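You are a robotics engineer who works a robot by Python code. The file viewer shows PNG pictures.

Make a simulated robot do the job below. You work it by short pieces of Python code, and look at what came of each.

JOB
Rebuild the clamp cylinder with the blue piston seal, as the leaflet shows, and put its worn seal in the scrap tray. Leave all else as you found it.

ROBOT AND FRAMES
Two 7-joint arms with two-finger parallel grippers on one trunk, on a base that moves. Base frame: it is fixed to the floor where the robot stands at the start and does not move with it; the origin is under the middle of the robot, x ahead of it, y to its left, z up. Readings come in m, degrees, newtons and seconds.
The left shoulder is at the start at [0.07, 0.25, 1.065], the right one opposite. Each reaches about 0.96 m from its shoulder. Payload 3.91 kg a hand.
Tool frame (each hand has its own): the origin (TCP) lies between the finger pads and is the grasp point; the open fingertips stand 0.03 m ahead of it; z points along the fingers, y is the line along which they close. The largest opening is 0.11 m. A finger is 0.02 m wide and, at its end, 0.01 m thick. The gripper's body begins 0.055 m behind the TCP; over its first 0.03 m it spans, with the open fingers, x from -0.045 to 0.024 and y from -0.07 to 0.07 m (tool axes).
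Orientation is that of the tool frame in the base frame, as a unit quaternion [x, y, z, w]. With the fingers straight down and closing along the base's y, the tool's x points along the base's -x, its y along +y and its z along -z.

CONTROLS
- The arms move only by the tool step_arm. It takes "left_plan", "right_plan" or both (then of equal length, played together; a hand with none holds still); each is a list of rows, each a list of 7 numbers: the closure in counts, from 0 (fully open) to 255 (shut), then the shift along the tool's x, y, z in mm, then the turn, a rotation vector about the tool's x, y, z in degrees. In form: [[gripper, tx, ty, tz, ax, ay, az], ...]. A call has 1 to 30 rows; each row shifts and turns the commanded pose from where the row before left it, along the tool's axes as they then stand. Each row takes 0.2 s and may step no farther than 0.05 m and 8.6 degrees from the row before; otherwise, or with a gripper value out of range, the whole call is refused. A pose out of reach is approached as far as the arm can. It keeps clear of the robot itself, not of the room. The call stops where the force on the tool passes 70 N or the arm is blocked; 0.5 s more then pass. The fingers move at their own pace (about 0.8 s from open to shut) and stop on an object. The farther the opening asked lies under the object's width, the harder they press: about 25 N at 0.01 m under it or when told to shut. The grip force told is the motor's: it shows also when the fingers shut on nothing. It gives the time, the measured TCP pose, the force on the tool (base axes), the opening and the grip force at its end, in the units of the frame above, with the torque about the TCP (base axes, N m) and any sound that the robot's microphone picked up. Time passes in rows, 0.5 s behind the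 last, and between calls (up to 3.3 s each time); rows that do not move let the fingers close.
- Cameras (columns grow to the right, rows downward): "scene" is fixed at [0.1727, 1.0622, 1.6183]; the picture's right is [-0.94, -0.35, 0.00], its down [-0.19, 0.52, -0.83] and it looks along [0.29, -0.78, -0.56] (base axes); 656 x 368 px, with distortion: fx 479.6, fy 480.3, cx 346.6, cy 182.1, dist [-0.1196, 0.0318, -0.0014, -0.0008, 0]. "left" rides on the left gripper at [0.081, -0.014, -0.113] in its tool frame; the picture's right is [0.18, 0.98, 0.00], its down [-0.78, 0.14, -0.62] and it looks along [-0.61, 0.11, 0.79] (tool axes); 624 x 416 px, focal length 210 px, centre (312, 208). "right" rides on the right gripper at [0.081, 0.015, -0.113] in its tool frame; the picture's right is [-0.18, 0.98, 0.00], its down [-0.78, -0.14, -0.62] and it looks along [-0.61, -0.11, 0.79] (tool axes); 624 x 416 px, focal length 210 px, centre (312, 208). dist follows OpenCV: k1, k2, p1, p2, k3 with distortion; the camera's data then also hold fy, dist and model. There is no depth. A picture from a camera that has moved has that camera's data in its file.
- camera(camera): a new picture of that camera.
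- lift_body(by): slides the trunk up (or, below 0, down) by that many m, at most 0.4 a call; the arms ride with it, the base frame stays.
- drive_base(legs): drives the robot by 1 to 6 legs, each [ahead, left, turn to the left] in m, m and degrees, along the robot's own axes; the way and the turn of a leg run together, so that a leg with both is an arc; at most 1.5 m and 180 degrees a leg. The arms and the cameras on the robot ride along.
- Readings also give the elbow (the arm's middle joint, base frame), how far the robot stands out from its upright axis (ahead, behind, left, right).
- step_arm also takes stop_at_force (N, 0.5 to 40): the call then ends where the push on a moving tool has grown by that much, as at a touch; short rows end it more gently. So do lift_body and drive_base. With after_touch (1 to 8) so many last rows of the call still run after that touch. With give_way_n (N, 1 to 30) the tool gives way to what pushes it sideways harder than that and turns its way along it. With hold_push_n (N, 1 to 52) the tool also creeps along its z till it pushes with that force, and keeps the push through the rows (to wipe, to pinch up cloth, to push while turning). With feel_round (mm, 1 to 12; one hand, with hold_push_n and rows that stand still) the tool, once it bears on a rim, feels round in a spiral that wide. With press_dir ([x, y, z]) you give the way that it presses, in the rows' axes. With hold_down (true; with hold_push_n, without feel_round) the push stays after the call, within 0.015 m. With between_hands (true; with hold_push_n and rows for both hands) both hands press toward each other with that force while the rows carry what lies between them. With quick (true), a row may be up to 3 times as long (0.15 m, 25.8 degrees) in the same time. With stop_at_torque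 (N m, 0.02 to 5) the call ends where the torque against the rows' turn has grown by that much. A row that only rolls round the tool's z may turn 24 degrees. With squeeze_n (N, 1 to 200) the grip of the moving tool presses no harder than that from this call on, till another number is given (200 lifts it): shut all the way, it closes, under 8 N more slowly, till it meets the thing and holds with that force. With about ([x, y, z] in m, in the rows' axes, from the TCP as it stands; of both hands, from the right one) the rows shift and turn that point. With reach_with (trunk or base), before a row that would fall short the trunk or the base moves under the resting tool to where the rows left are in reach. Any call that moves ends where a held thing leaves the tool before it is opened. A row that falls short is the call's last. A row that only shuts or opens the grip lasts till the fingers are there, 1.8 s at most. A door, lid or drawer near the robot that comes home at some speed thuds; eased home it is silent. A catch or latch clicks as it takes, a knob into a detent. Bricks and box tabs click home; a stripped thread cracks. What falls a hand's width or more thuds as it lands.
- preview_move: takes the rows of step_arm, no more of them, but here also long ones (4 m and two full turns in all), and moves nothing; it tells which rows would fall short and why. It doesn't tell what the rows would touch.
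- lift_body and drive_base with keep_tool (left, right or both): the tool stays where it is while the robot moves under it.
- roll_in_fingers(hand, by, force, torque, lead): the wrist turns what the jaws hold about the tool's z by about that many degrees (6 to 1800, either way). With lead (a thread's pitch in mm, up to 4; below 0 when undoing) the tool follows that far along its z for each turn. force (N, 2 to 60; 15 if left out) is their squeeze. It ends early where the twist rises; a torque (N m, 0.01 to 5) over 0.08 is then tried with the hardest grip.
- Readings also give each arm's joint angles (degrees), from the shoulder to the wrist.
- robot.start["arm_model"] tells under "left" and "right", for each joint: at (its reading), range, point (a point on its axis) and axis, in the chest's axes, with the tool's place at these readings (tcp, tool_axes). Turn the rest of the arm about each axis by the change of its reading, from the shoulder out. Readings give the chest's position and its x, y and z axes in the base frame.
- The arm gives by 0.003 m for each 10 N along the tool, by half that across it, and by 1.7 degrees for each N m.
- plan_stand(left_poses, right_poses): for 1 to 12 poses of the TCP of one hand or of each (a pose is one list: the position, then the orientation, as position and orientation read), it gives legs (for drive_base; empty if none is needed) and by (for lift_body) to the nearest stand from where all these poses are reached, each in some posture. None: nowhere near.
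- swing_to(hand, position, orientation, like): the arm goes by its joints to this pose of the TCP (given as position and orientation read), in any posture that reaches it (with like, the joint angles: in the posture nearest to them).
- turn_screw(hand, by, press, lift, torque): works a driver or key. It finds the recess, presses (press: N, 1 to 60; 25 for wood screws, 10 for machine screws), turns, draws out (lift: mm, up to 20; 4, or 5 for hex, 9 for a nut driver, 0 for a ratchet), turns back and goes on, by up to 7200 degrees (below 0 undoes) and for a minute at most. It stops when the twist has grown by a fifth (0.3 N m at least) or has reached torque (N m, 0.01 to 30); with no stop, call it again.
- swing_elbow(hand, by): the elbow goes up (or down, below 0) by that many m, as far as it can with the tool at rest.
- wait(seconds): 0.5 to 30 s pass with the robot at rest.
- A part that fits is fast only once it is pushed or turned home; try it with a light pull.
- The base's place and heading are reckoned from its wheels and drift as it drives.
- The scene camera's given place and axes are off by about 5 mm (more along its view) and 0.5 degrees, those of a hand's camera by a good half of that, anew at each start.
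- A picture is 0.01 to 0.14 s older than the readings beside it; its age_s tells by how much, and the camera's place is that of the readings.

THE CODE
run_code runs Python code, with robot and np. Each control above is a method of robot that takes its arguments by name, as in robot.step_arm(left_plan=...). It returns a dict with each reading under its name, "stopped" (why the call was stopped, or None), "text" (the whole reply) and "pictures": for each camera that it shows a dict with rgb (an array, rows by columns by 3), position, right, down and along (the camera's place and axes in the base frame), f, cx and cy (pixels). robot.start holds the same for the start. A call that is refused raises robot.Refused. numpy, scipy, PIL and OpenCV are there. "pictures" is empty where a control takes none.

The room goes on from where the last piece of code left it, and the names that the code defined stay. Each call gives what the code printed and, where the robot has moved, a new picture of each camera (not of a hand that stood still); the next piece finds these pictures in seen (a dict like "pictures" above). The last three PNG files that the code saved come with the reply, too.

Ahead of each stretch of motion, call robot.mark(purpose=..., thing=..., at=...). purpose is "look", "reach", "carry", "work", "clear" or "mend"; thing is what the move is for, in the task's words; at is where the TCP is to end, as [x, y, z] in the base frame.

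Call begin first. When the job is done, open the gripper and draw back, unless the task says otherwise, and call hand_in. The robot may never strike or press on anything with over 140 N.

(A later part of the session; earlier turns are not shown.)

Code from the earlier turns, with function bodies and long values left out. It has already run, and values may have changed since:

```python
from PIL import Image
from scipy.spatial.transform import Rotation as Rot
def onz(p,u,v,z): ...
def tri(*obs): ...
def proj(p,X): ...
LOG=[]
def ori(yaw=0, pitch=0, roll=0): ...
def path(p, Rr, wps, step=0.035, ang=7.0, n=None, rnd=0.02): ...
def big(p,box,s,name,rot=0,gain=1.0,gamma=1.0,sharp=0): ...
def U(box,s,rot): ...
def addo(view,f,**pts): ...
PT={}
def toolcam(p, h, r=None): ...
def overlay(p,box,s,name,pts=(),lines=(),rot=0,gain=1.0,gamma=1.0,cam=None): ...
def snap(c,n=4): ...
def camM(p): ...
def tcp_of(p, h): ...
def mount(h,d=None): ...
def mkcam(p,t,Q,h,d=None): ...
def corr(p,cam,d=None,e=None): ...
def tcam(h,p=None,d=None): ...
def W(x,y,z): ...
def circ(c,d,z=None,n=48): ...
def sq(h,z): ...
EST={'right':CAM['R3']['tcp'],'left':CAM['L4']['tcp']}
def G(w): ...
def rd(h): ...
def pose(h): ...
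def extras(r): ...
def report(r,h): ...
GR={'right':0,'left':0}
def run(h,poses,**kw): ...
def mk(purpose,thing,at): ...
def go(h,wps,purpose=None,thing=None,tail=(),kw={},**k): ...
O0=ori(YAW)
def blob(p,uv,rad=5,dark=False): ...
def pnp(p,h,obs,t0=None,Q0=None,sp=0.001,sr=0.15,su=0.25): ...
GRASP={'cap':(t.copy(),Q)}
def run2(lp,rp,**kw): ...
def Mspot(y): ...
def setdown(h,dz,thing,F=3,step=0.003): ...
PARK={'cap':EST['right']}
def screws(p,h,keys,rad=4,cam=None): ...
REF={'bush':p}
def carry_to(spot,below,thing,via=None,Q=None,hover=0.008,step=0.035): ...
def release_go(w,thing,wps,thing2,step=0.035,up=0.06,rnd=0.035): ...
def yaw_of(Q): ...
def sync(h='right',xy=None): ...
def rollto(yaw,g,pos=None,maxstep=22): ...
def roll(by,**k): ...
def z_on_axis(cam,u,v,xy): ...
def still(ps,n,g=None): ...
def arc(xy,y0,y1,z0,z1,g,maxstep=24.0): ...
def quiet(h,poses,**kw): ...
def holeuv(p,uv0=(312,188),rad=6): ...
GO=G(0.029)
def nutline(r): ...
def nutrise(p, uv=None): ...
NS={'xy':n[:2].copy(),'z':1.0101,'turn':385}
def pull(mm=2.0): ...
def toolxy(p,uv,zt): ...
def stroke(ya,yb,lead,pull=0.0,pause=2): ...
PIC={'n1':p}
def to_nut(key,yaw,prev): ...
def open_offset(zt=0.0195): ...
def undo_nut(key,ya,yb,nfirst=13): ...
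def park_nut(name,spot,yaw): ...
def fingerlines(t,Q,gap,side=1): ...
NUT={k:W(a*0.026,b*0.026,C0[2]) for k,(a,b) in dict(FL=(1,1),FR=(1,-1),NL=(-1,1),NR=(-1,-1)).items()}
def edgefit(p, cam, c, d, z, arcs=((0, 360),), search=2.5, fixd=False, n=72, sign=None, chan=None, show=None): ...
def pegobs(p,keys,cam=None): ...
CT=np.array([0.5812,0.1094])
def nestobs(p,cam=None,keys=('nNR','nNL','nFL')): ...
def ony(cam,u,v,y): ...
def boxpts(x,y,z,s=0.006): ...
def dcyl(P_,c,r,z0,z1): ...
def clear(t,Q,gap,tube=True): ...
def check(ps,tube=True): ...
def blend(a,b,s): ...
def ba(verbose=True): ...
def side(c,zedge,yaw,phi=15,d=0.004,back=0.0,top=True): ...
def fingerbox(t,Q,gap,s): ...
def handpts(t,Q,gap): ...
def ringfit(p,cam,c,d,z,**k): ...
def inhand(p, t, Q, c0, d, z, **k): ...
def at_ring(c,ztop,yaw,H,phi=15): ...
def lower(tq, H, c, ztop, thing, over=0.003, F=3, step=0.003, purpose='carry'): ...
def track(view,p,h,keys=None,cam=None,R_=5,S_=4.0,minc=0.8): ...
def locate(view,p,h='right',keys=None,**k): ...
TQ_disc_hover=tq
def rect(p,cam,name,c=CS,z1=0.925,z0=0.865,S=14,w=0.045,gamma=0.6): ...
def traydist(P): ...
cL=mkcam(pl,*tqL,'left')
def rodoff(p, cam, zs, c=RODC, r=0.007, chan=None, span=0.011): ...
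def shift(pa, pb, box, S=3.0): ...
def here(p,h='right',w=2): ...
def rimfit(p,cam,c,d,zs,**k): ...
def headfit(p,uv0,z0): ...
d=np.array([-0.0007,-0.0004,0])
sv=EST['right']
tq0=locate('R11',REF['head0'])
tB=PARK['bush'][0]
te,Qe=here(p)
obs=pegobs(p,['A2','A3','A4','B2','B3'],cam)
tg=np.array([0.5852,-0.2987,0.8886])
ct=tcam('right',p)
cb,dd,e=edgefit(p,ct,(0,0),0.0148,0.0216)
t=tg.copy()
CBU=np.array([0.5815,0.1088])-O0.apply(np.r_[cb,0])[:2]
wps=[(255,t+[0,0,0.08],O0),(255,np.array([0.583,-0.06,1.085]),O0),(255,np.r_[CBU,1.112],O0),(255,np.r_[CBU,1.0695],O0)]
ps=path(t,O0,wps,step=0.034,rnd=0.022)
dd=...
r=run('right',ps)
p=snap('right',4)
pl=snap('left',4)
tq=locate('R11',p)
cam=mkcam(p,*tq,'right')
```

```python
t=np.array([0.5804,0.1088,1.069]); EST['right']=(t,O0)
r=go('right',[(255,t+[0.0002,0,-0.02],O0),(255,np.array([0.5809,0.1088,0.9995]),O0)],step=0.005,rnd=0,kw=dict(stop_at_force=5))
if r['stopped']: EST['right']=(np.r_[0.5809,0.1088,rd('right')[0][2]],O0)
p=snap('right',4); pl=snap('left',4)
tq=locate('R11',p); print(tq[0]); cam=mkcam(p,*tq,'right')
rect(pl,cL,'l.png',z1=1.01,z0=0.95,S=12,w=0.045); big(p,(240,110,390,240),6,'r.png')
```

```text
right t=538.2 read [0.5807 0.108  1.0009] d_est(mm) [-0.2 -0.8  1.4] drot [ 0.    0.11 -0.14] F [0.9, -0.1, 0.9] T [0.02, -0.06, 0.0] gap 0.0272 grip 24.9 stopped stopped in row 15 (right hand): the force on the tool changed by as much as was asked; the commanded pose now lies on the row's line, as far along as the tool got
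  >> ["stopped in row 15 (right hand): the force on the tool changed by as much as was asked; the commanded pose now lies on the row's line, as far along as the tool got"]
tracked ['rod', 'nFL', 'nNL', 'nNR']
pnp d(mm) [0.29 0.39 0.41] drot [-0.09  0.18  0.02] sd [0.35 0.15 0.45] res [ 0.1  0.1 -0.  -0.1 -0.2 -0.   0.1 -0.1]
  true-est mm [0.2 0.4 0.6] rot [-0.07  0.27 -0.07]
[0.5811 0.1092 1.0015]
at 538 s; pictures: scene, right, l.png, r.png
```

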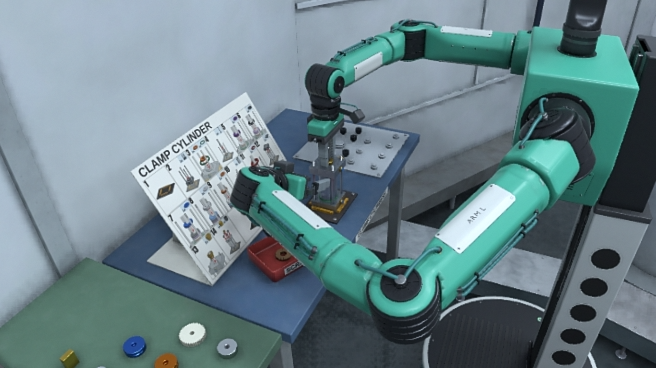

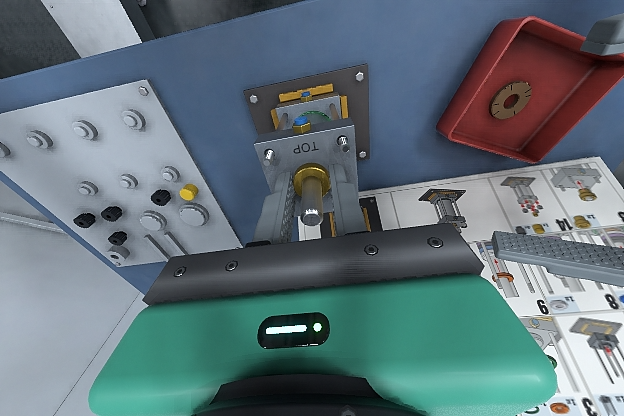

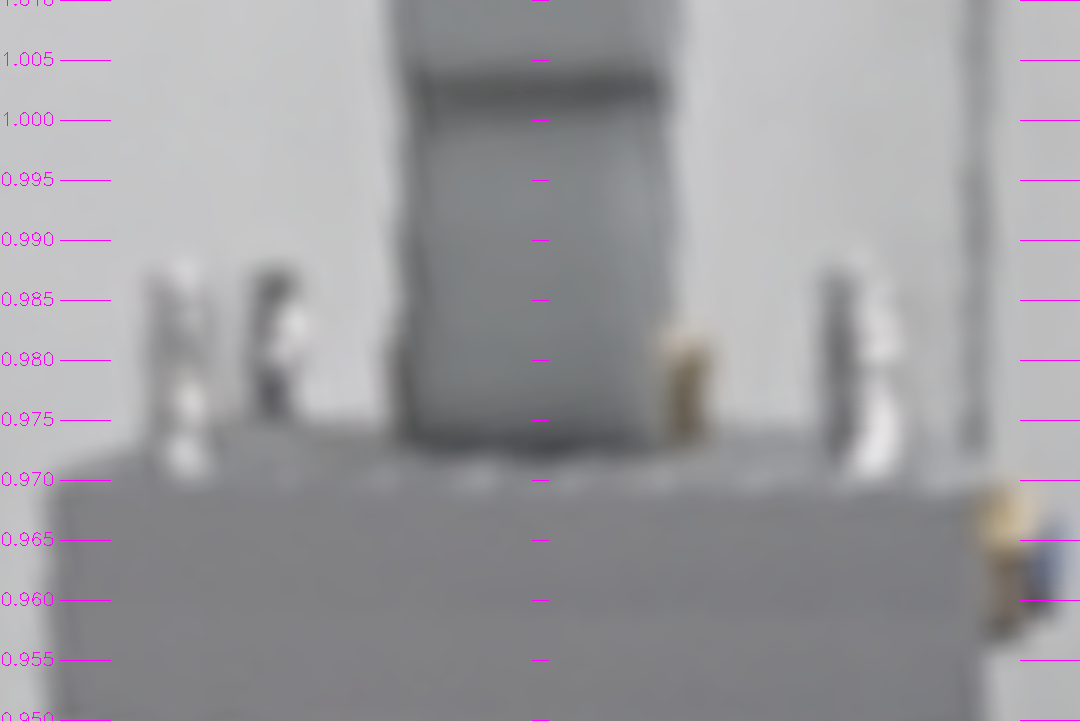

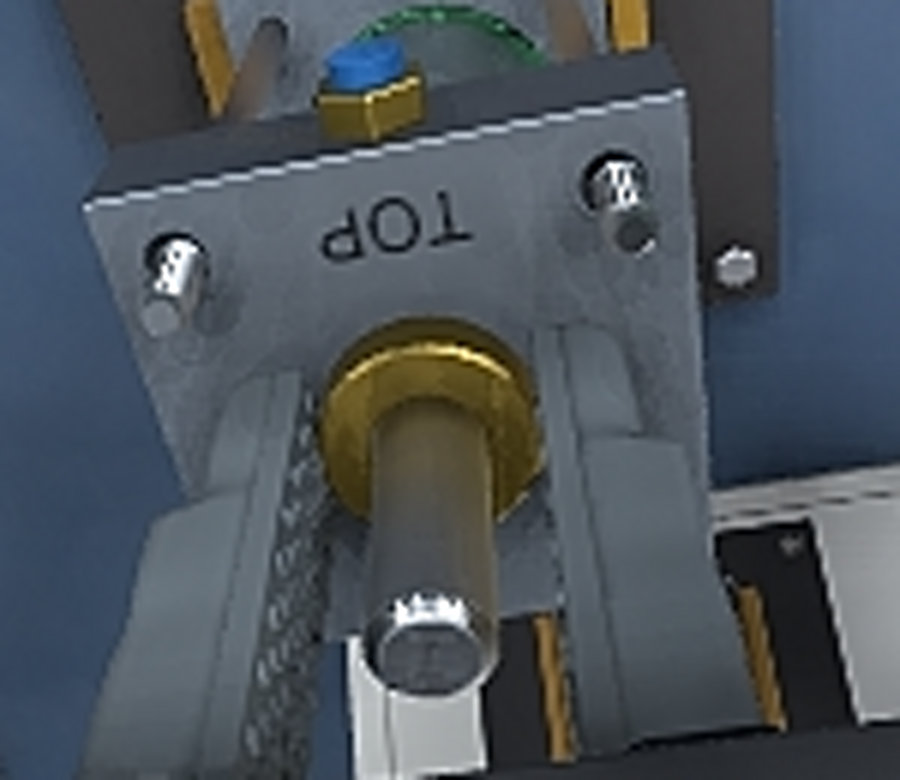

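```python
for h,tt_,e,r_ in LOG:
    if h=='right' and tt_ is not None and 40<tt_<290: print(tt_,e[0].round(4),r_[0].round(4),round(yaw_of(r_[1])))
print(NS,NUT,GO,0.1102*(1-GO/255))
for k in ('n1','n2','n3','n4'): print(k,PIC[k]['read']['time'],PIC[k]['read']['right_position'],PIC[k]['read']['right_finger_gap'])
for P_ in (PIC['NLhover'],PIC['NLoff'],REF['nut']): print(P_['read']['time'],P_['read']['right_position'],yaw_of(Rot.from_quat(P_['read']['right_orientation'])))
big(PIC['NLhover'],(260,120,370,230),7,'r.png',gamma=0.7); big(PIC['NLoff'],(260,120,370,230),7,'r2.png',gamma=0.7); big(PIC['n4'],(260,120,370,230),7,'r3.png',gamma=0.7)
```

```text
42.1 [0.5815 0.1089 1.002 ] [0.5819 0.1088 1.0007] -3
43.8 [0.5815 0.1089 1.01  ] [0.5831 0.1074 1.0097] -3
45.8 [0.5815 0.1089 1.083 ] [0.5833 0.1083 1.0835] -3
50.0 [ 0.586 -0.298  0.894] [ 0.5864 -0.299   0.8924] -3
51.4 [ 0.5864 -0.2982  0.8886] [ 0.5864 -0.2982  0.8886] -3
52.0 [ 0.586  -0.298   0.8886] [ 0.5863 -0.2984  0.8888] -3
56.1 [0.5541 0.0844 1.025 ] [0.5554 0.0837 1.0235] -3
57.4 [0.554  0.0842 1.008 ] [0.5556 0.0829 1.0076] -3
65.3 [0.554  0.0842 1.0086] [0.5549 0.0836 1.0089] -15
119.5 [0.5553 0.0827 1.034 ] [0.5544 0.0853 1.036 ] 103
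123.5 [ 0.625 -0.135  0.892] [ 0.6249 -0.1341  0.8944] -3
125.3 [ 0.6244 -0.1325  0.8853] [ 0.6244 -0.1325  0.8853] -3
126.0 [ 0.625  -0.135   0.8853] [ 0.6248 -0.133   0.8855] -3
129.2 [0.6089 0.1331 1.024 ] [0.6087 0.1354 1.0216] -17
130.2 [0.6089 0.1331 1.0088] [0.6089 0.1319 1.0096] -17
181.8 [0.6083 0.1337 1.0343] [0.6087 0.1342 1.0377] 103
185.9 [ 0.634 -0.232  0.892] [ 0.6324 -0.2308  0.8959] 72
187.9 [ 0.6328 -0.2317  0.885 ] [ 0.6328 -0.2317  0.885 ] 72
188.4 [ 0.634 -0.232  0.885] [ 0.6325 -0.2313  0.8865] 72
192.3 [0.6061 0.0812 1.024 ] [0.6065 0.0819 1.0235] 72
193.4 [0.6061 0.0812 1.0085] [0.6059 0.0819 1.0074] 72
243.2 [0.606  0.0815 1.034 ] [0.6067 0.0818 1.0357] -168
247.6 [ 0.635 -0.285  0.892] [ 0.6347 -0.2841  0.8933] 110
249.5 [ 0.6352 -0.2835  0.8836] [ 0.6352 -0.2835  0.8836] 110
250.1 [ 0.635  -0.285   0.8836] [ 0.635  -0.2839  0.8838] 110
254.7 [0.557  0.1359 1.024 ] [0.557  0.1374 1.0236] 72
255.8 [0.557  0.1359 1.0085] [0.5568 0.1374 1.0084] 72
{'xy': array([0.5569, 0.1355]), 'z': 1.0119699999999996, 'turn': 1560} {'FL': array([0.609 , 0.1336, 0.9891]), 'FR': array([0.6062, 0.0816, 0.9891]), 'NL': array([0.557 , 0.1364, 0.9891]), 'NR': array([0.5542, 0.0844, 0.9891])} 187.8947368421053 0.028999999999999995
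n1 125.3 [0.6244, -0.1325, 0.8853] 0.0194
n2 187.9 [0.6328, -0.2317, 0.885] 0.0196
n3 249.5 [0.6352, -0.2835, 0.8836] 0.0193
n4 313.2 [0.6824, -0.2655, 0.8839] 0.0197
254.7 [0.557, 0.1374, 1.0236] 72.18122799806284
305.4 [0.5558, 0.1357, 1.0162] -167.95201383536076
118.2 [0.5547, 0.0841, 1.0162] 103.07388658783658
at 538 s; pictures: r.png, r2.png, r3.png
```

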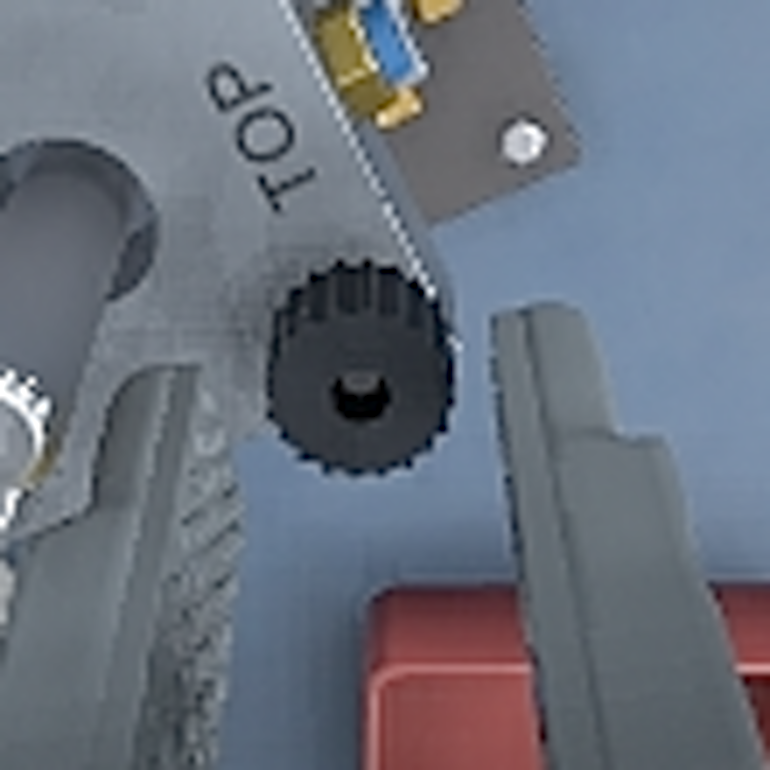

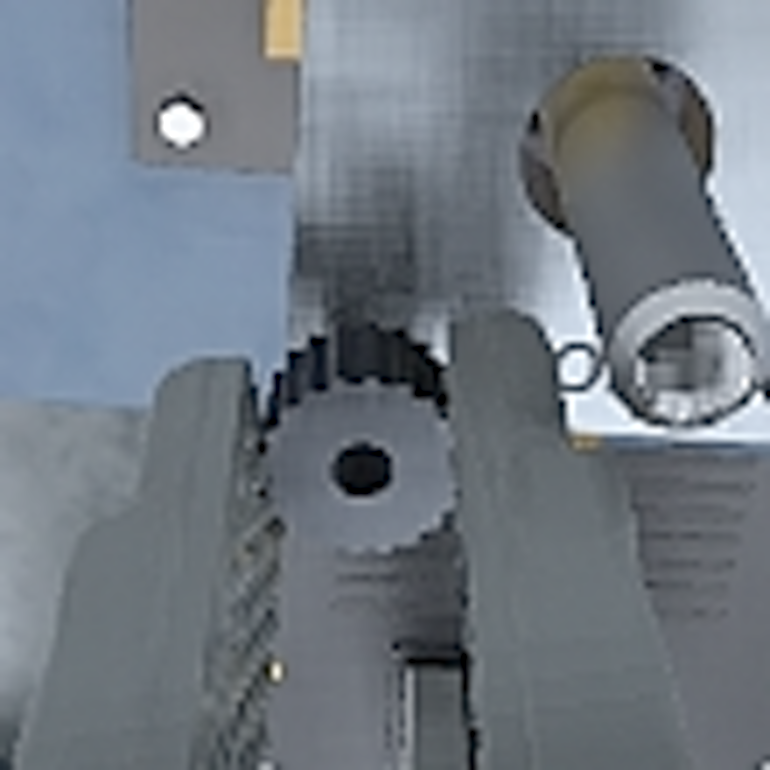

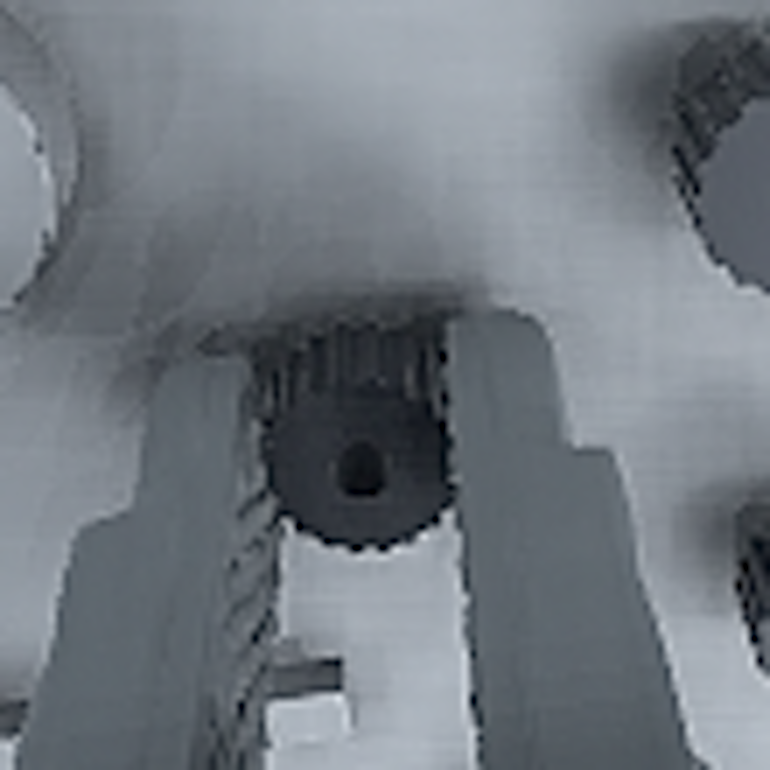

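```python
t=np.array([0.581,0.1088,1.0015]); EST['right']=(t,O0)
def nuthover(n,yaw,first,via=None):
    t,Q=EST['right']; y0=yaw_of(Q); y0=y0+360 if y0<-100 else y0; tn=np.r_[PARK[n][0][:2],0.884]; g=G(0.034)
    mid=np.array([0.6*t[0]+0.4*tn[0],0.45*t[1]+0.55*tn[1],1.03])
    wps=[(GR['right'],np.r_[t[:2],1.075],ori(y0)),(g,mid,ori(y0+0.55*(yaw-y0))),(g,tn+[0,0.004,0.06],ori(y0+0.95*(yaw-y0))),(g,tn+[0,0,0.02],ori(yaw))]
    ps=path(t,Q,wps,step=0.036,ang=7.5,rnd=0.02); check(ps[2:],False); print(len(ps))
    mk('reach','thumb nut',tn); return run('right',ps)
def nutlook(n):
    p=snap('right',3); te,Qe=here(p); cam=mkcam(p,te,Qe,'right')
    keys=[k for k in ('A1','A2','A3','A4','B1','B2','B3','C1','C2') if 25<proj(cam,PT[k])[0][0]<600 and 15<proj(cam,PT[k])[0][1]<215 and (PT[k]-cam['position'])@cam['along']>0.05]
    obs=pegobs(p,keys,cam); print([k for k,_ in obs]); tq=pnp(p,'right',obs,te,Qe); cam=mkcam(p,*tq,'right')
    return p,tq,cam
mk('clear','brass bushing',t+[0,0,0.07]); run('right',[(G(0.037),t,O0)])
r=nuthover('n1',103,True)
p,tq,cam=nutlook('n1'); print(tq[0])
overlay(p,(260,120,370,230),8,'r.png',cam=cam,gamma=0.6,pts=[np.r_[PARK['n1'][0][:2],0.864]],lines=[circ(PARK['n1'][0],0.02,0.864),circ(PARK['n1'][0],0.02,0.845)])
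pl=snap('left',4); PL_bush=pl; rect(pl,cL,'l.png',z1=1.03,z0=0.94,S=10,w=0.05)
```

```text
right t=538.9 read [0.5818 0.1107 1.0019] d_est(mm) [0.8 1.9 0.4] drot [-0.11  0.23 -0.14] F [0.7, 0.0, 0.0] T [0.01, 0.0, 0.02] gap 0.0367 grip 0.2 stopped None
{'f_rod': (17, 2), 'f_table': (37, 15)}
18
right t=543.4 read [ 0.6267 -0.1344  0.9057] d_est(mm) [1.7 0.6 1.7] drot [-0.   -0.    0.07] F [-0.1, 0.7, -0.2] T [0.02, 0.04, -0.02] gap 0.0342 grip 0.1 stopped None
doubt A1 0.009427071761322521 0.1253392036525604
doubt B1 0.010421135138909498 0.39528218807860543
doubt C1 0.03758323759522259 0.543552570322463
['A2', 'A3', 'B2', 'C2']
pnp d(mm) [-0.97  0.18 -0.11] drot [ 0.06 -0.01  0.05] sd [0.2  0.18 0.33] res [ 0.5 -1.4 -0.1  0.2 -0.2  0.5 -0.  -0.1]
[ 0.6256 -0.1353  0.9049]
at 543 s; pictures: scene, right, r.png, l.png
```

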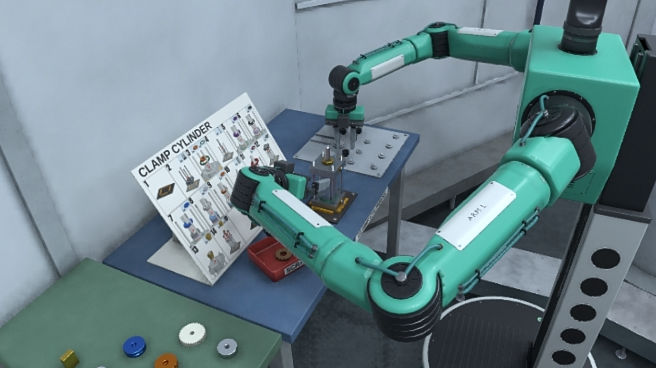

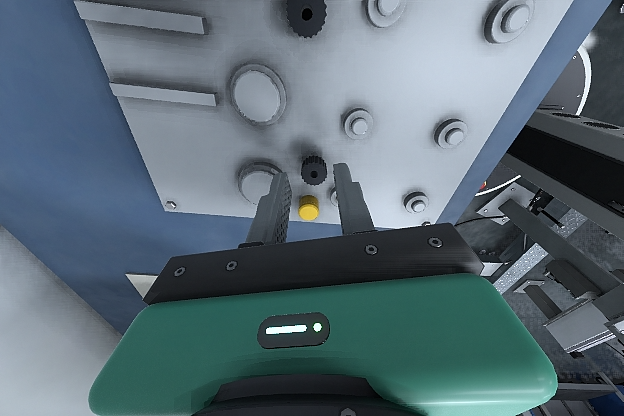

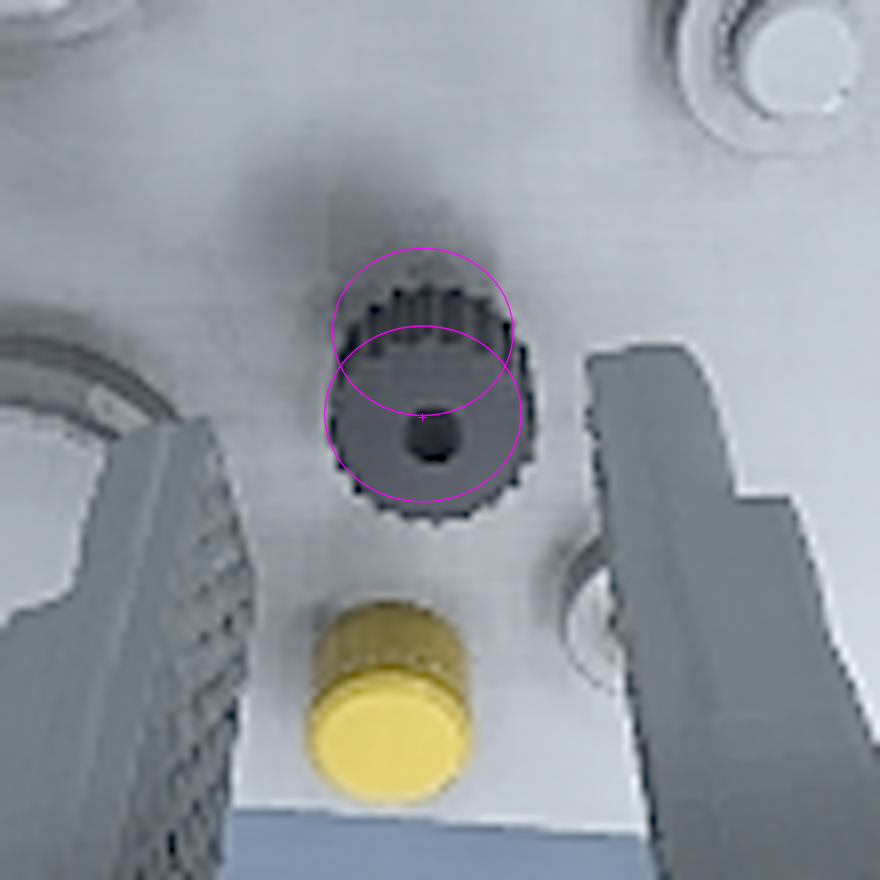

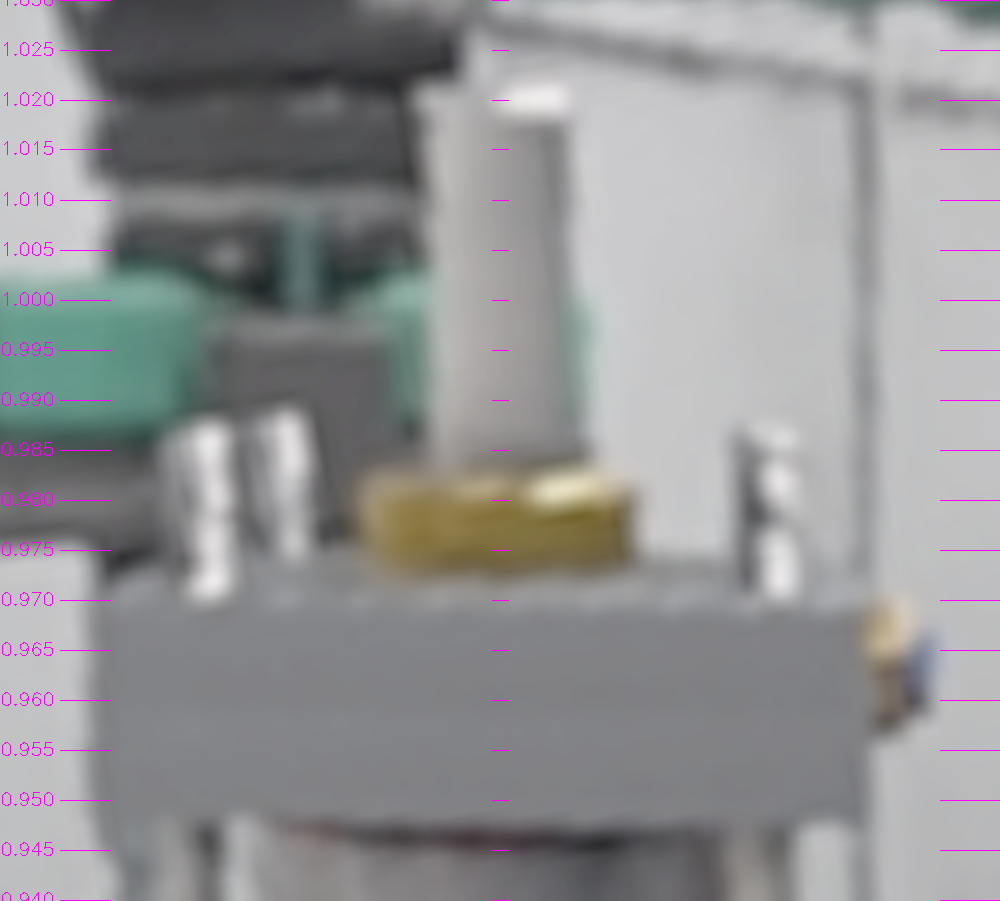

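```python
def holefit(p,cam,c,z,d=0.0064):
    cc,dd,e=edgefit(p,cam,c,d,z,search=1.6,sign=1); return proj(cam,np.r_[cc,z])[0],cc,dd,e
u_=U((260,120,370,230),8,0); c0=onz(cam,*u_(433,436),0.864); uv1,cc,dd,e=holefit(p,cam,c0,0.864); print(cc,dd,e)
# earlier view at the red ring
pR=REF['red2']; camR=mkcam(pR,np.array([0.6674,-0.1856,0.8868]),Rot.from_rotvec([-0.13,0.17,-0.15],degrees=True)*O0,'right')
obs=pegobs(pR,['B1','B2','B3','A2'],camR); camR=mkcam(pR,*pnp(pR,'right',obs,*camR['tcp']),'right')
uv2,cc2,dd2,e2=holefit(pR,camR,cc,0.864); print(cc2,dd2,e2)
pD=PIC['disc_hover']; camD=mkcam(pD,*TQ_disc_hover,'right')
X,e=tri((cam,*uv1),(camR,*uv2)); print(X,e)
overlay(pD,(255,115,300,155),16,'r2.png',cam=camD,gamma=0.6,lines=[circ(X,0.02),circ(X,0.02,0.845),circ(X,0.0064)])
overlay(pR,(350,70,410,130),12,'r.png',cam=camR,gamma=0.6,lines=[circ(X,0.02),circ(X,0.02,0.845),circ(X,0.0064)])
```

```text
[ 0.6238 -0.1329] 0.006372913051283839 0.0991712870085498
pnp d(mm) [ 0.02 -0.01 -0.13] drot [-0.03  0.09 -0.1 ] sd [0.12 0.17 0.3 ] res [-0.2 -0.3 -0.4  1.5  0.1  0.   0.3 -0.1]
[ 0.6237 -0.1325] 0.0068598761746076105 0.15118784807136648
[ 0.6239 -0.1323  0.8631] [0.0001, 0.0001]
at 543 s; pictures: r2.png, r.png
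```

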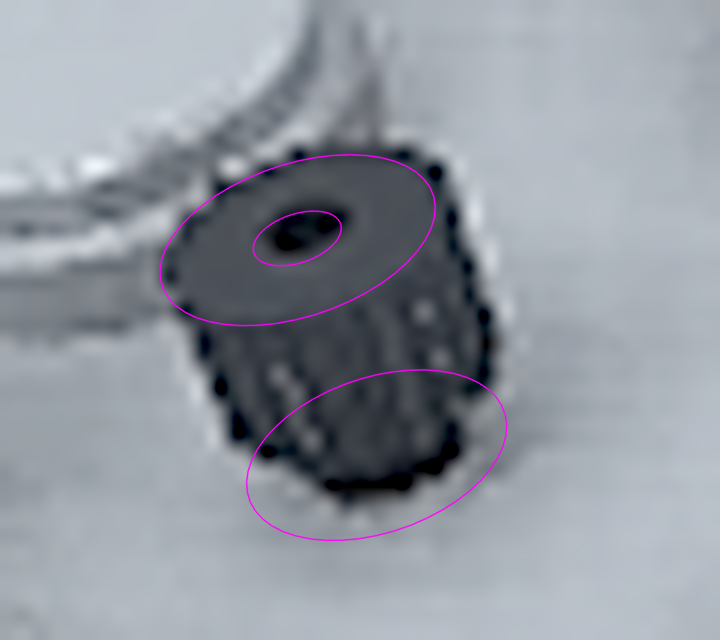

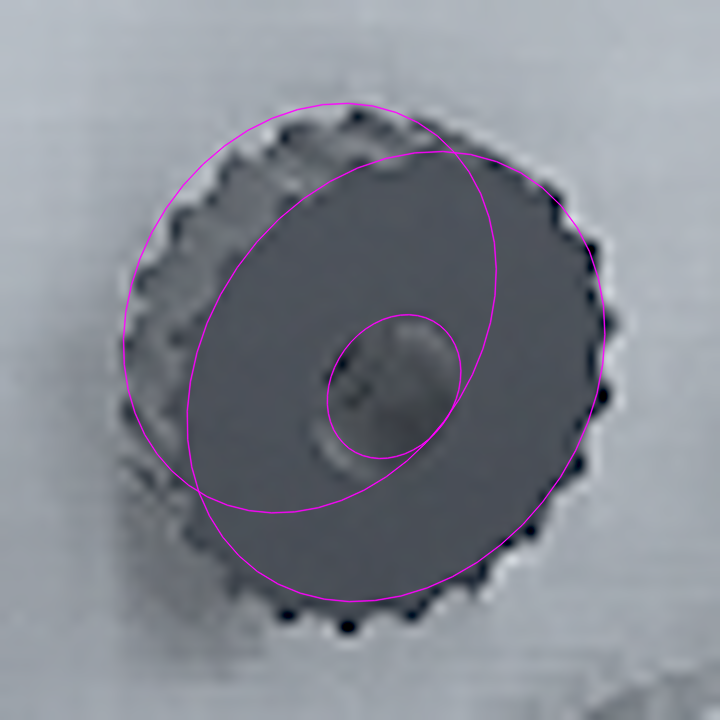

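```python
ZN=0.8638
def nutgrip(p,tq,cam,c0,yaw):
    uv,cc,dd,e=holefit(p,cam,c0,ZN); print('nut',cc,round(dd,4),round(e,2))
    Q=ori(yaw); EST['right']=(tq[0].copy(),Q); tg=np.r_[cc-Q.apply([0,-0.0004,0])[:2],0.884]
    r=go('right',[(G(0.032),tg,Q)],step=0.01,tail=(255,255)); assert 0.018<r['right_finger_gap']<0.021
    p=snap('right',3); te,Qe=here(p); cam=mkcam(p,te,Qe,'right')
    keys=[k for k in ('A1','A2','A3','A4','B1','B2','B3','C1','C2') if 25<proj(cam,PT[k])[0][0]<600 and 15<proj(cam,PT[k])[0][1]<215 and (PT[k]-cam['position'])@cam['along']>0.05]
    obs=pegobs(p,keys,cam); tq=pnp(p,'right',obs,te,Qe); cam=mkcam(p,*tq,'right')
    uv,cc,dd,e=holefit(p,cam,cc,ZN); H=tq[1].inv().apply(np.r_[cc,ZN]-tq[0]); print('in hand',(H*1000).round(2),uv,round(dd,4),round(e,2))
    EST['right']=(tq[0].copy(),Q); return p,H,uv
def nutcarry(k,H,yaw,yaw0=None):
    t,Q0=EST['right']; Q=ori(yaw); th=np.r_[TIP_[k][:2],0.9865+0.004+0.019]-Q.apply(H)
    over=th+[0,0,0.042 if k[1]=='L' else 0.03]
    wps=[(255,t+[0,0,0.08],Q0),(255,np.array([0.4*t[0]+0.6*th[0],th[1]-0.11,1.055]),Q),(255,over,Q),(255,th,Q)]
    ps=path(t,Q0,wps,step=0.034,rnd=0.02)
    dm=min(min(dcyl(handpts(a,b,0.02)[0],CT,.007,.86,1.0205),dcyl((a+b.apply(H))[None]+np.array([[0,0,0],[0,0,-0.019]]),CT,.017,.86,1.0205)) for g,a,b in ps); print('clear of rod',round(dm,4),len(ps)); assert dm>0.004
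    mk('carry','thumb nut',th-[0,0,0.019]); return run('right',ps)
TIP_={k:PT['t'+k]+[-0.0003,-0.0002,0] for k in ('NR','NL','FR','FL')}
pN,HN,uvN=nutgrip(p,tq,cam,cc,103)
r=nutcarry('NR',HN,103)
p=snap('right',4); pl=snap('left',4); te,Qe=here(p); cam=mkcam(p,te,Qe,'right'); print(te)
overlay(p,(230,110,400,245),6,'r.png',cam=cam,gamma=0.8,pts=list(TIP_.values())+[PT['rod']])
rect(pl,cL,'l.png',z1=1.02,z0=0.965,S=12,w=0.045)
```

```text
nut [ 0.6238 -0.1328] 0.0064 0.09
right t=545.2 read [ 0.6222 -0.1324  0.8842] d_est(mm) [-1.2  0.5  0.2] drot [-0.2   0.3  -0.09] F [0.4, -0.1, 0.2] T [-0.05, -0.02, 0.0] gap 0.0191 grip 25.0 stopped None
doubt B1 0.015160113360854273 0.4828918249643292
doubt C1 0.03761114104849266 0.316411053372022
pnp d(mm) [ 0.18  1.2  -0.14] drot [ 0.01 -0.03  0.22] sd [0.15 0.13 0.3 ] res [ 0.1 -0.4 -0.2  0.6  0.1 -0.1]
in hand [-0.15 -0.54 20.01] [310.8718 185.0791] 0.0063 0.07
clear of rod 0.005 12
right t=548.0 read [0.5555 0.0848 1.0283] d_est(mm) [ 1.2  1.  -1.2] drot [-0.11  0.23 -0.09] F [0.1, -0.1, 0.8] T [0.03, -0.02, -0.04] gap 0.0191 grip 24.5 stopped None
[0.5552 0.0835 1.0292]
at 548 s; pictures: scene, right, r.png, l.png
```

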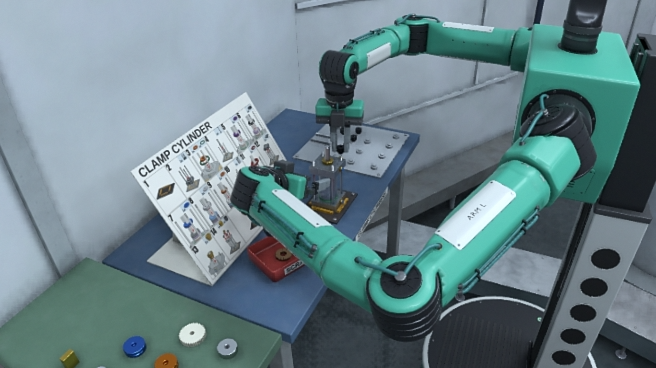

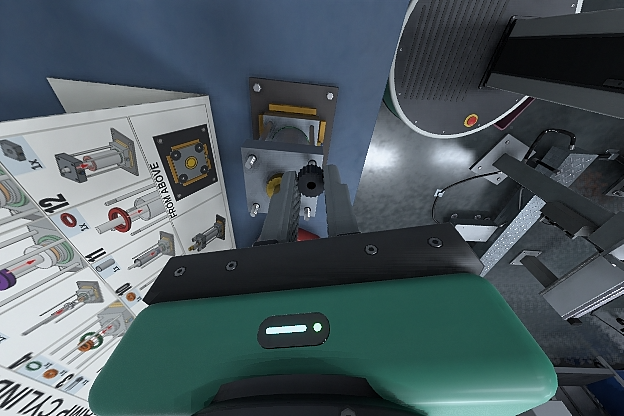

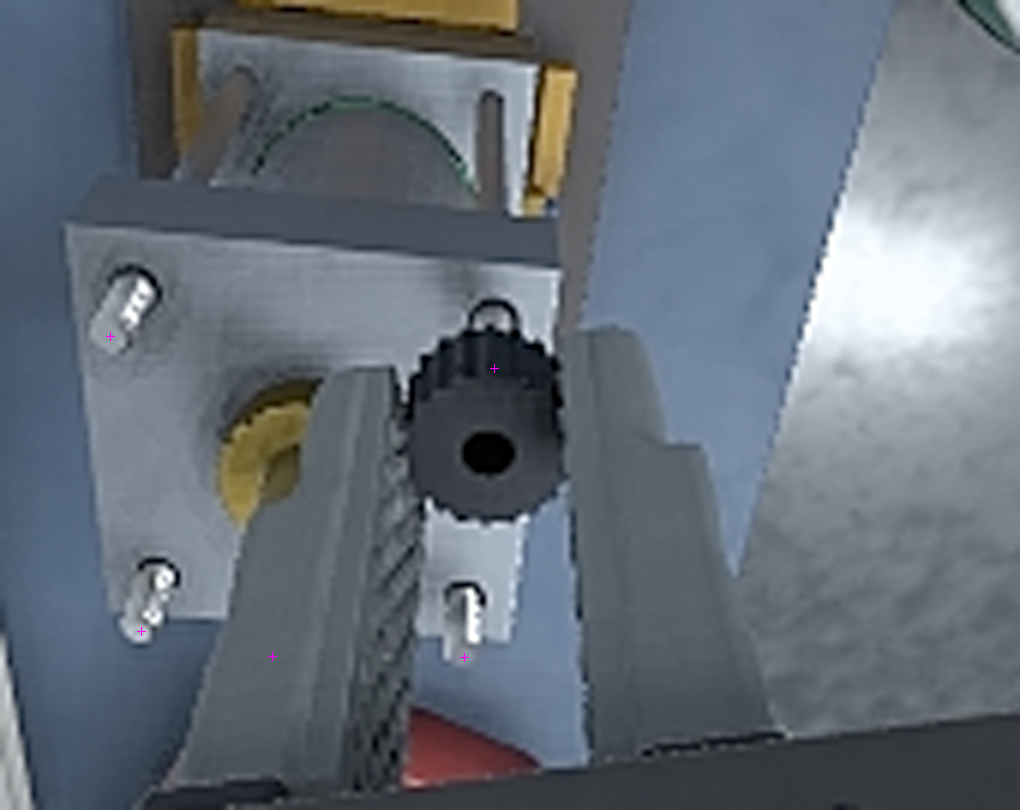

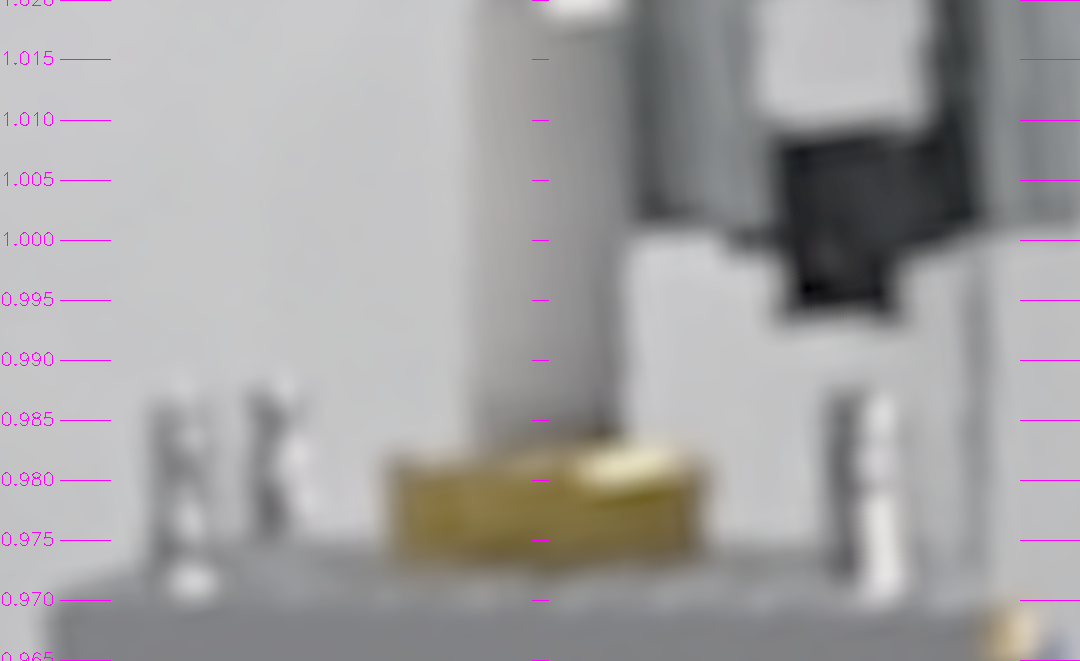

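```python
def tiles(p,cam,pts,name,R=9,s=22,lines=None,gamma=0.9):
    ims=[]; boxes=[]
    for i,X in enumerate(pts):
        u,v=np.round(proj(cam,X)[0]).astype(int); box=(u-R,v-R-3,u+R,v+R-3); boxes.append(box)
        overlay(p,box,s,'_t.png',cam=cam,gamma=gamma,lines=lines[i] if lines else []); ims.append(np.array(Image.open('_t.png')))
    while len(ims)%2: ims.append(ims[0]*0)
    Image.fromarray(np.vstack([np.hstack(ims[i:i+2]) for i in range(0,len(ims),2)])).save(name); import os; os.remove('_t.png'); return boxes
ks=['FR','NR','FL','NL']
bx=tiles(p,cam,[TIP_[k]-[0,0,0.004 if k!='NR' else 0.014] for k in ks],'r.png',R=11,s=22,lines=[[circ(TIP_[k],0.005),circ(TIP_[k],0.005,0.9718)] for k in ks]); print(bx)
bx=tiles(p,cam,[TIP_[k]-[0,0,0.004 if k!='NR' else 0.014] for k in ks],'r2.png',R=11,s=22)
```

```text
[(np.int64(238), np.int64(149), np.int64(260), np.int64(171)), (np.int64(301), np.int64(149), np.int64(323), np.int64(171)), (np.int64(243), np.int64(198), np.int64(265), np.int64(220)), (np.int64(296), np.int64(202), np.int64(318), np.int64(224))]
at 548 s; pictures: r.png, r2.png
```

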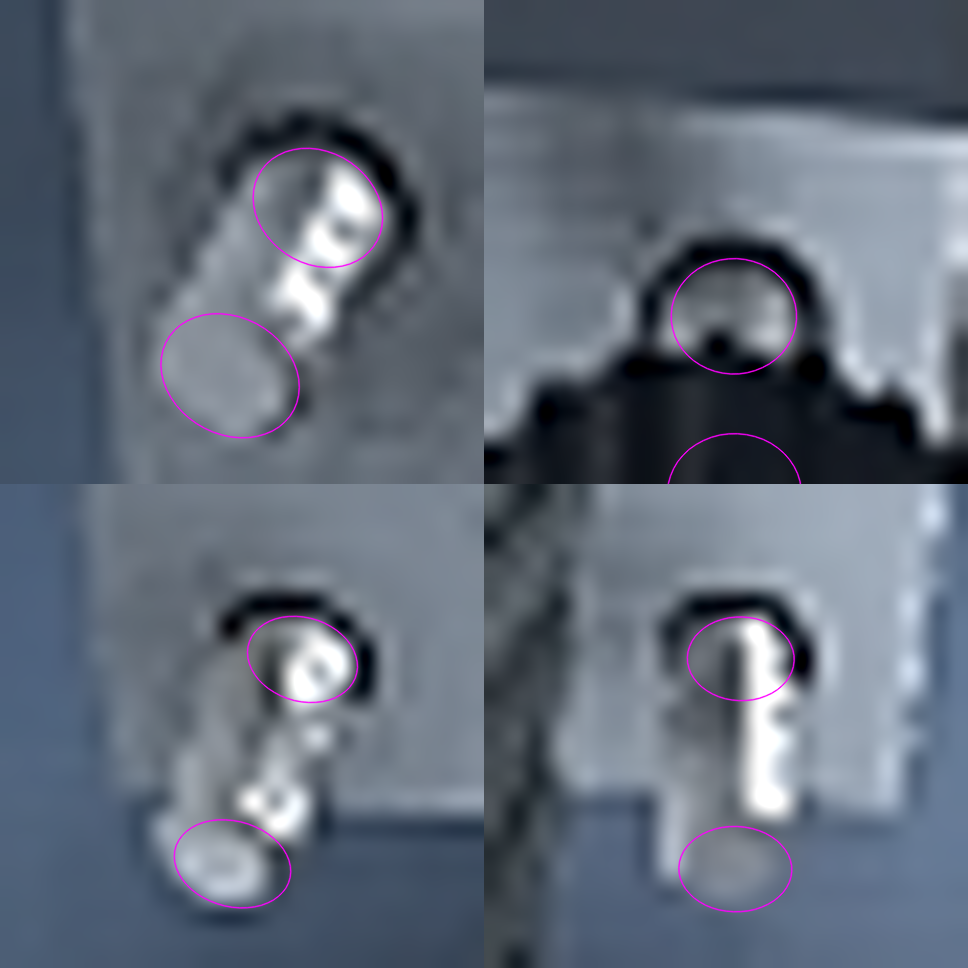

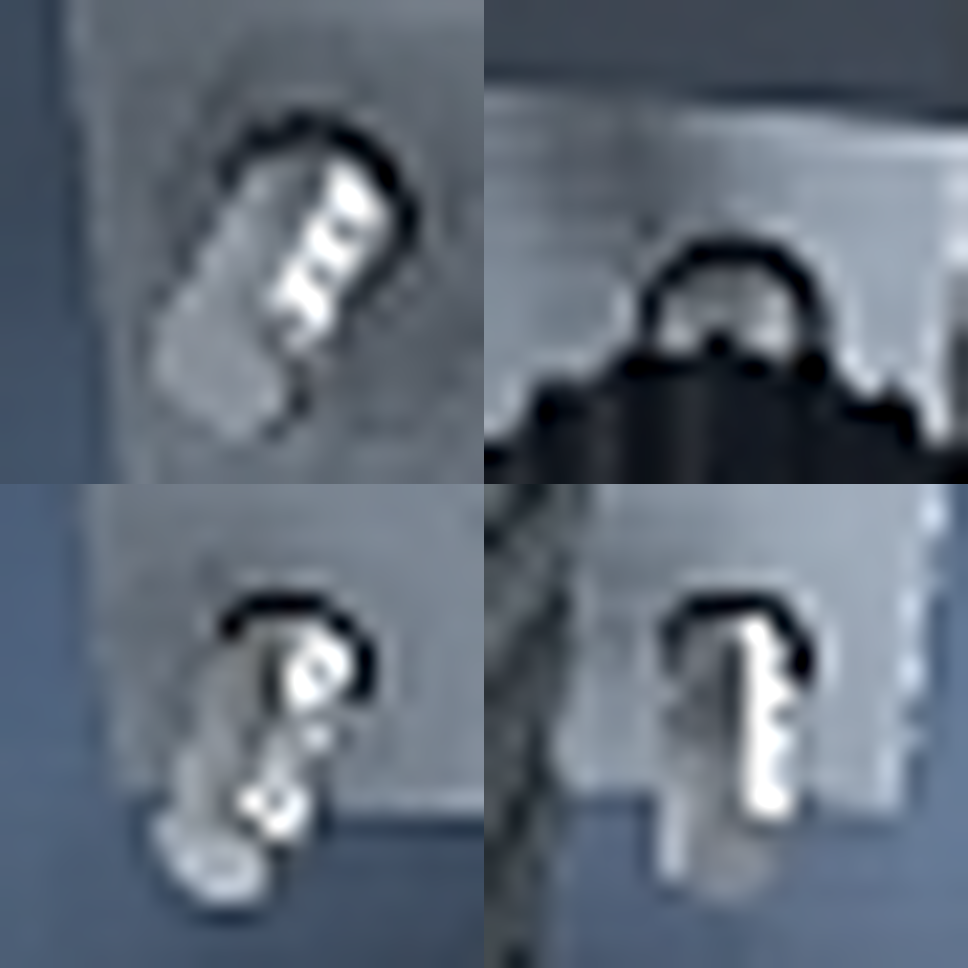

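```python
def nutdrop(k,H,te,Qe,yaw,corr_=(0,0)):
    nb=te+Qe.apply(H+[0,0,0.016]); d=np.r_[TIP_[k][:2]+np.array(corr_)-nb[:2],0]; print('nut bottom',nb,'shift',(d*1000).round(2))
    Q=ori(yaw); EST['right']=(te.copy(),Q); zs=0.9718+0.016+H[2]
    r=go('right',[(255,te+d-[0,0,0.003],Q),(255,np.r_[(te+d)[:2],zs+0.0005],Q)],step=0.004,rnd=0,kw=dict(stop_at_force=4))
    z=rd('right')[0][2]; print('seat TCP',round(zs,4),'got',z)
    if r['stopped']: EST['right']=(np.r_[(te+d)[:2],z],Q)
    return r
r=nutdrop('NR',HN,te,Qe,103,(0.00025,0.0001))
p=snap('right',3); pl=snap('left',4); te,Qe=here(p); cam=mkcam(p,te,Qe,'right'); print(te)
overlay(p,(230,110,400,245),6,'r.png',cam=cam,gamma=0.8,pts=list(TIP_.values()))
rect(pl,cL,'l.png',z1=1.01,z0=0.96,S=12,w=0.045)
```

```text
nut bottom [0.5555 0.0837 0.9932] shift [-0.48  0.45  0.  ]
right t=549.9 read [0.5532 0.0847 1.0144] d_est(mm) [-1.5  0.8  6.1] drot [-0.11  0.23  0.07] F [-1.3, 0.7, 0.4] T [0.06, 0.02, 0.0] gap 0.0191 grip 24.9 stopped stopped in row 7 (right hand): the force on the tool changed by as much as was asked; the commanded pose now lies on the row's line, as far along as the tool got
  >> ["stopped in row 7 (right hand): the force on the tool changed by as much as was asked; the commanded pose now lies on the row's line, as far along as the tool got"]
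seat TCP 1.0078 got 1.0144
[0.5541 0.0838 1.0142]
at 550 s; pictures: scene, right, r.png, l.png
```

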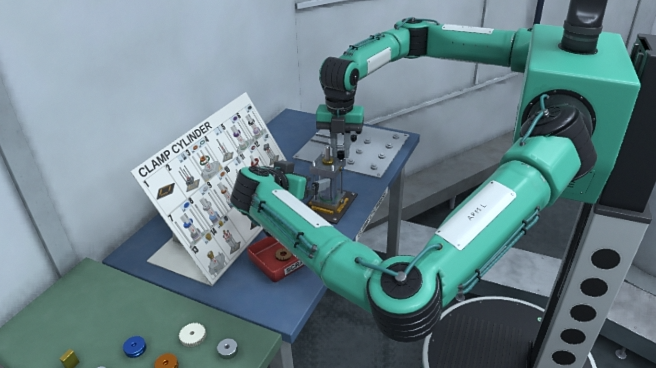

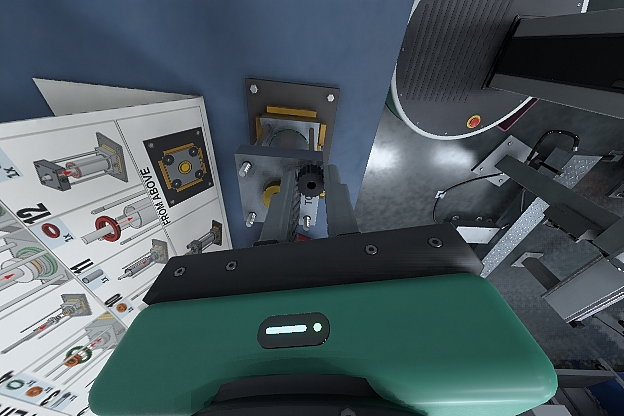

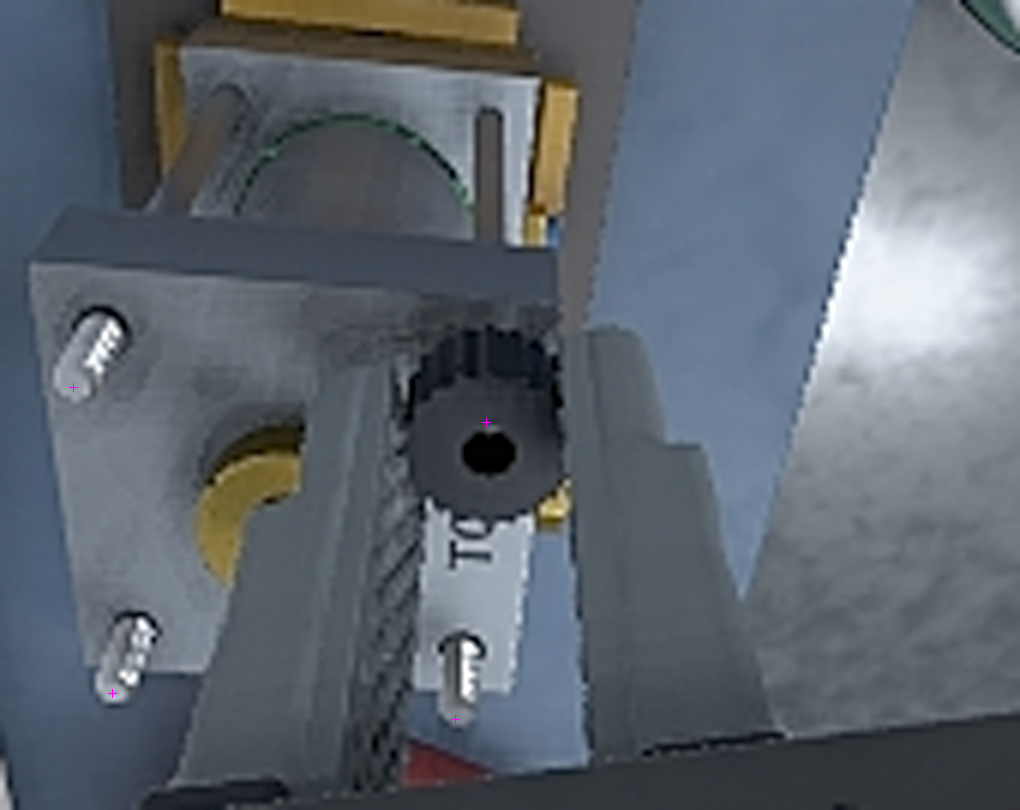

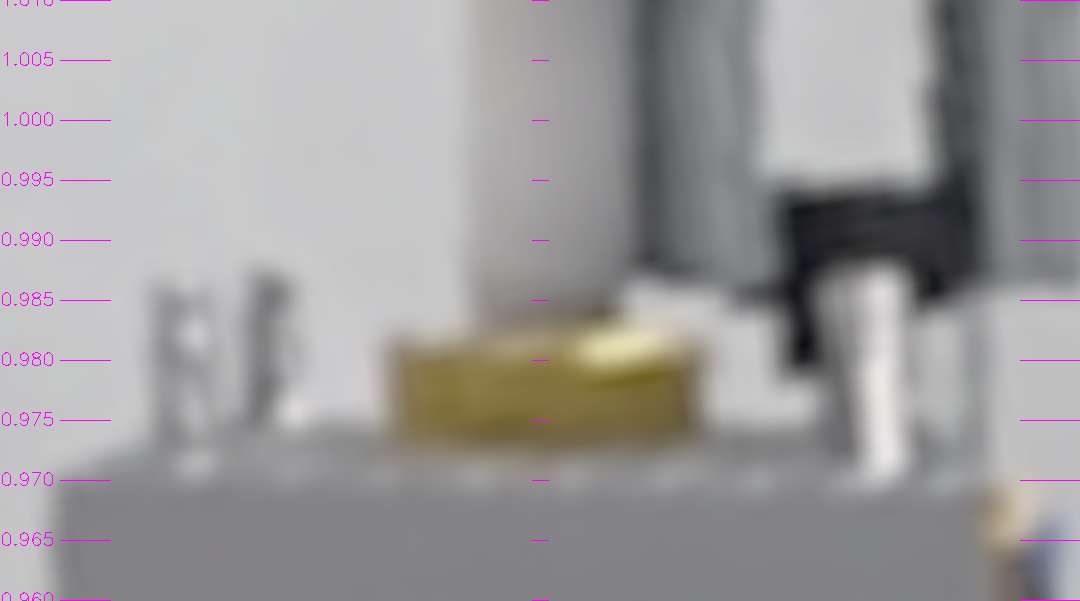

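```python
xy=np.array([0.5547,0.0839]); EST['right']=(np.r_[xy,1.0142],ori(103))
NS={'xy':xy,'z':1.0142,'turn':0}
mk('work','thumb nut',np.r_[xy,1.011])
ps=[(255,np.r_[xy,1.013],ori(103))]+arc(xy,103,-17,1.013,1.012,255); ps=still(ps,3)
r=quiet('right',ps,stop_at_torque=0.2); nutline(r); NS['turn']=120; NS['z']=1.012
p=snap('right',3); pl=snap('left',4)
big(p,(230,110,400,245),6,'r.png',gamma=0.8); rect(pl,cL,'l.png',z1=1.01,z0=0.96,S=12,w=0.045)
```

```text
t 551.7 d [0.2 0.7 1.9] yaw -17.2 Fm [-0.66, -2.39, 5.62] T [0.05, 0.03, 0.02] gap 0.0191 None
at 552 s; pictures: scene, right, r.png, l.png
```

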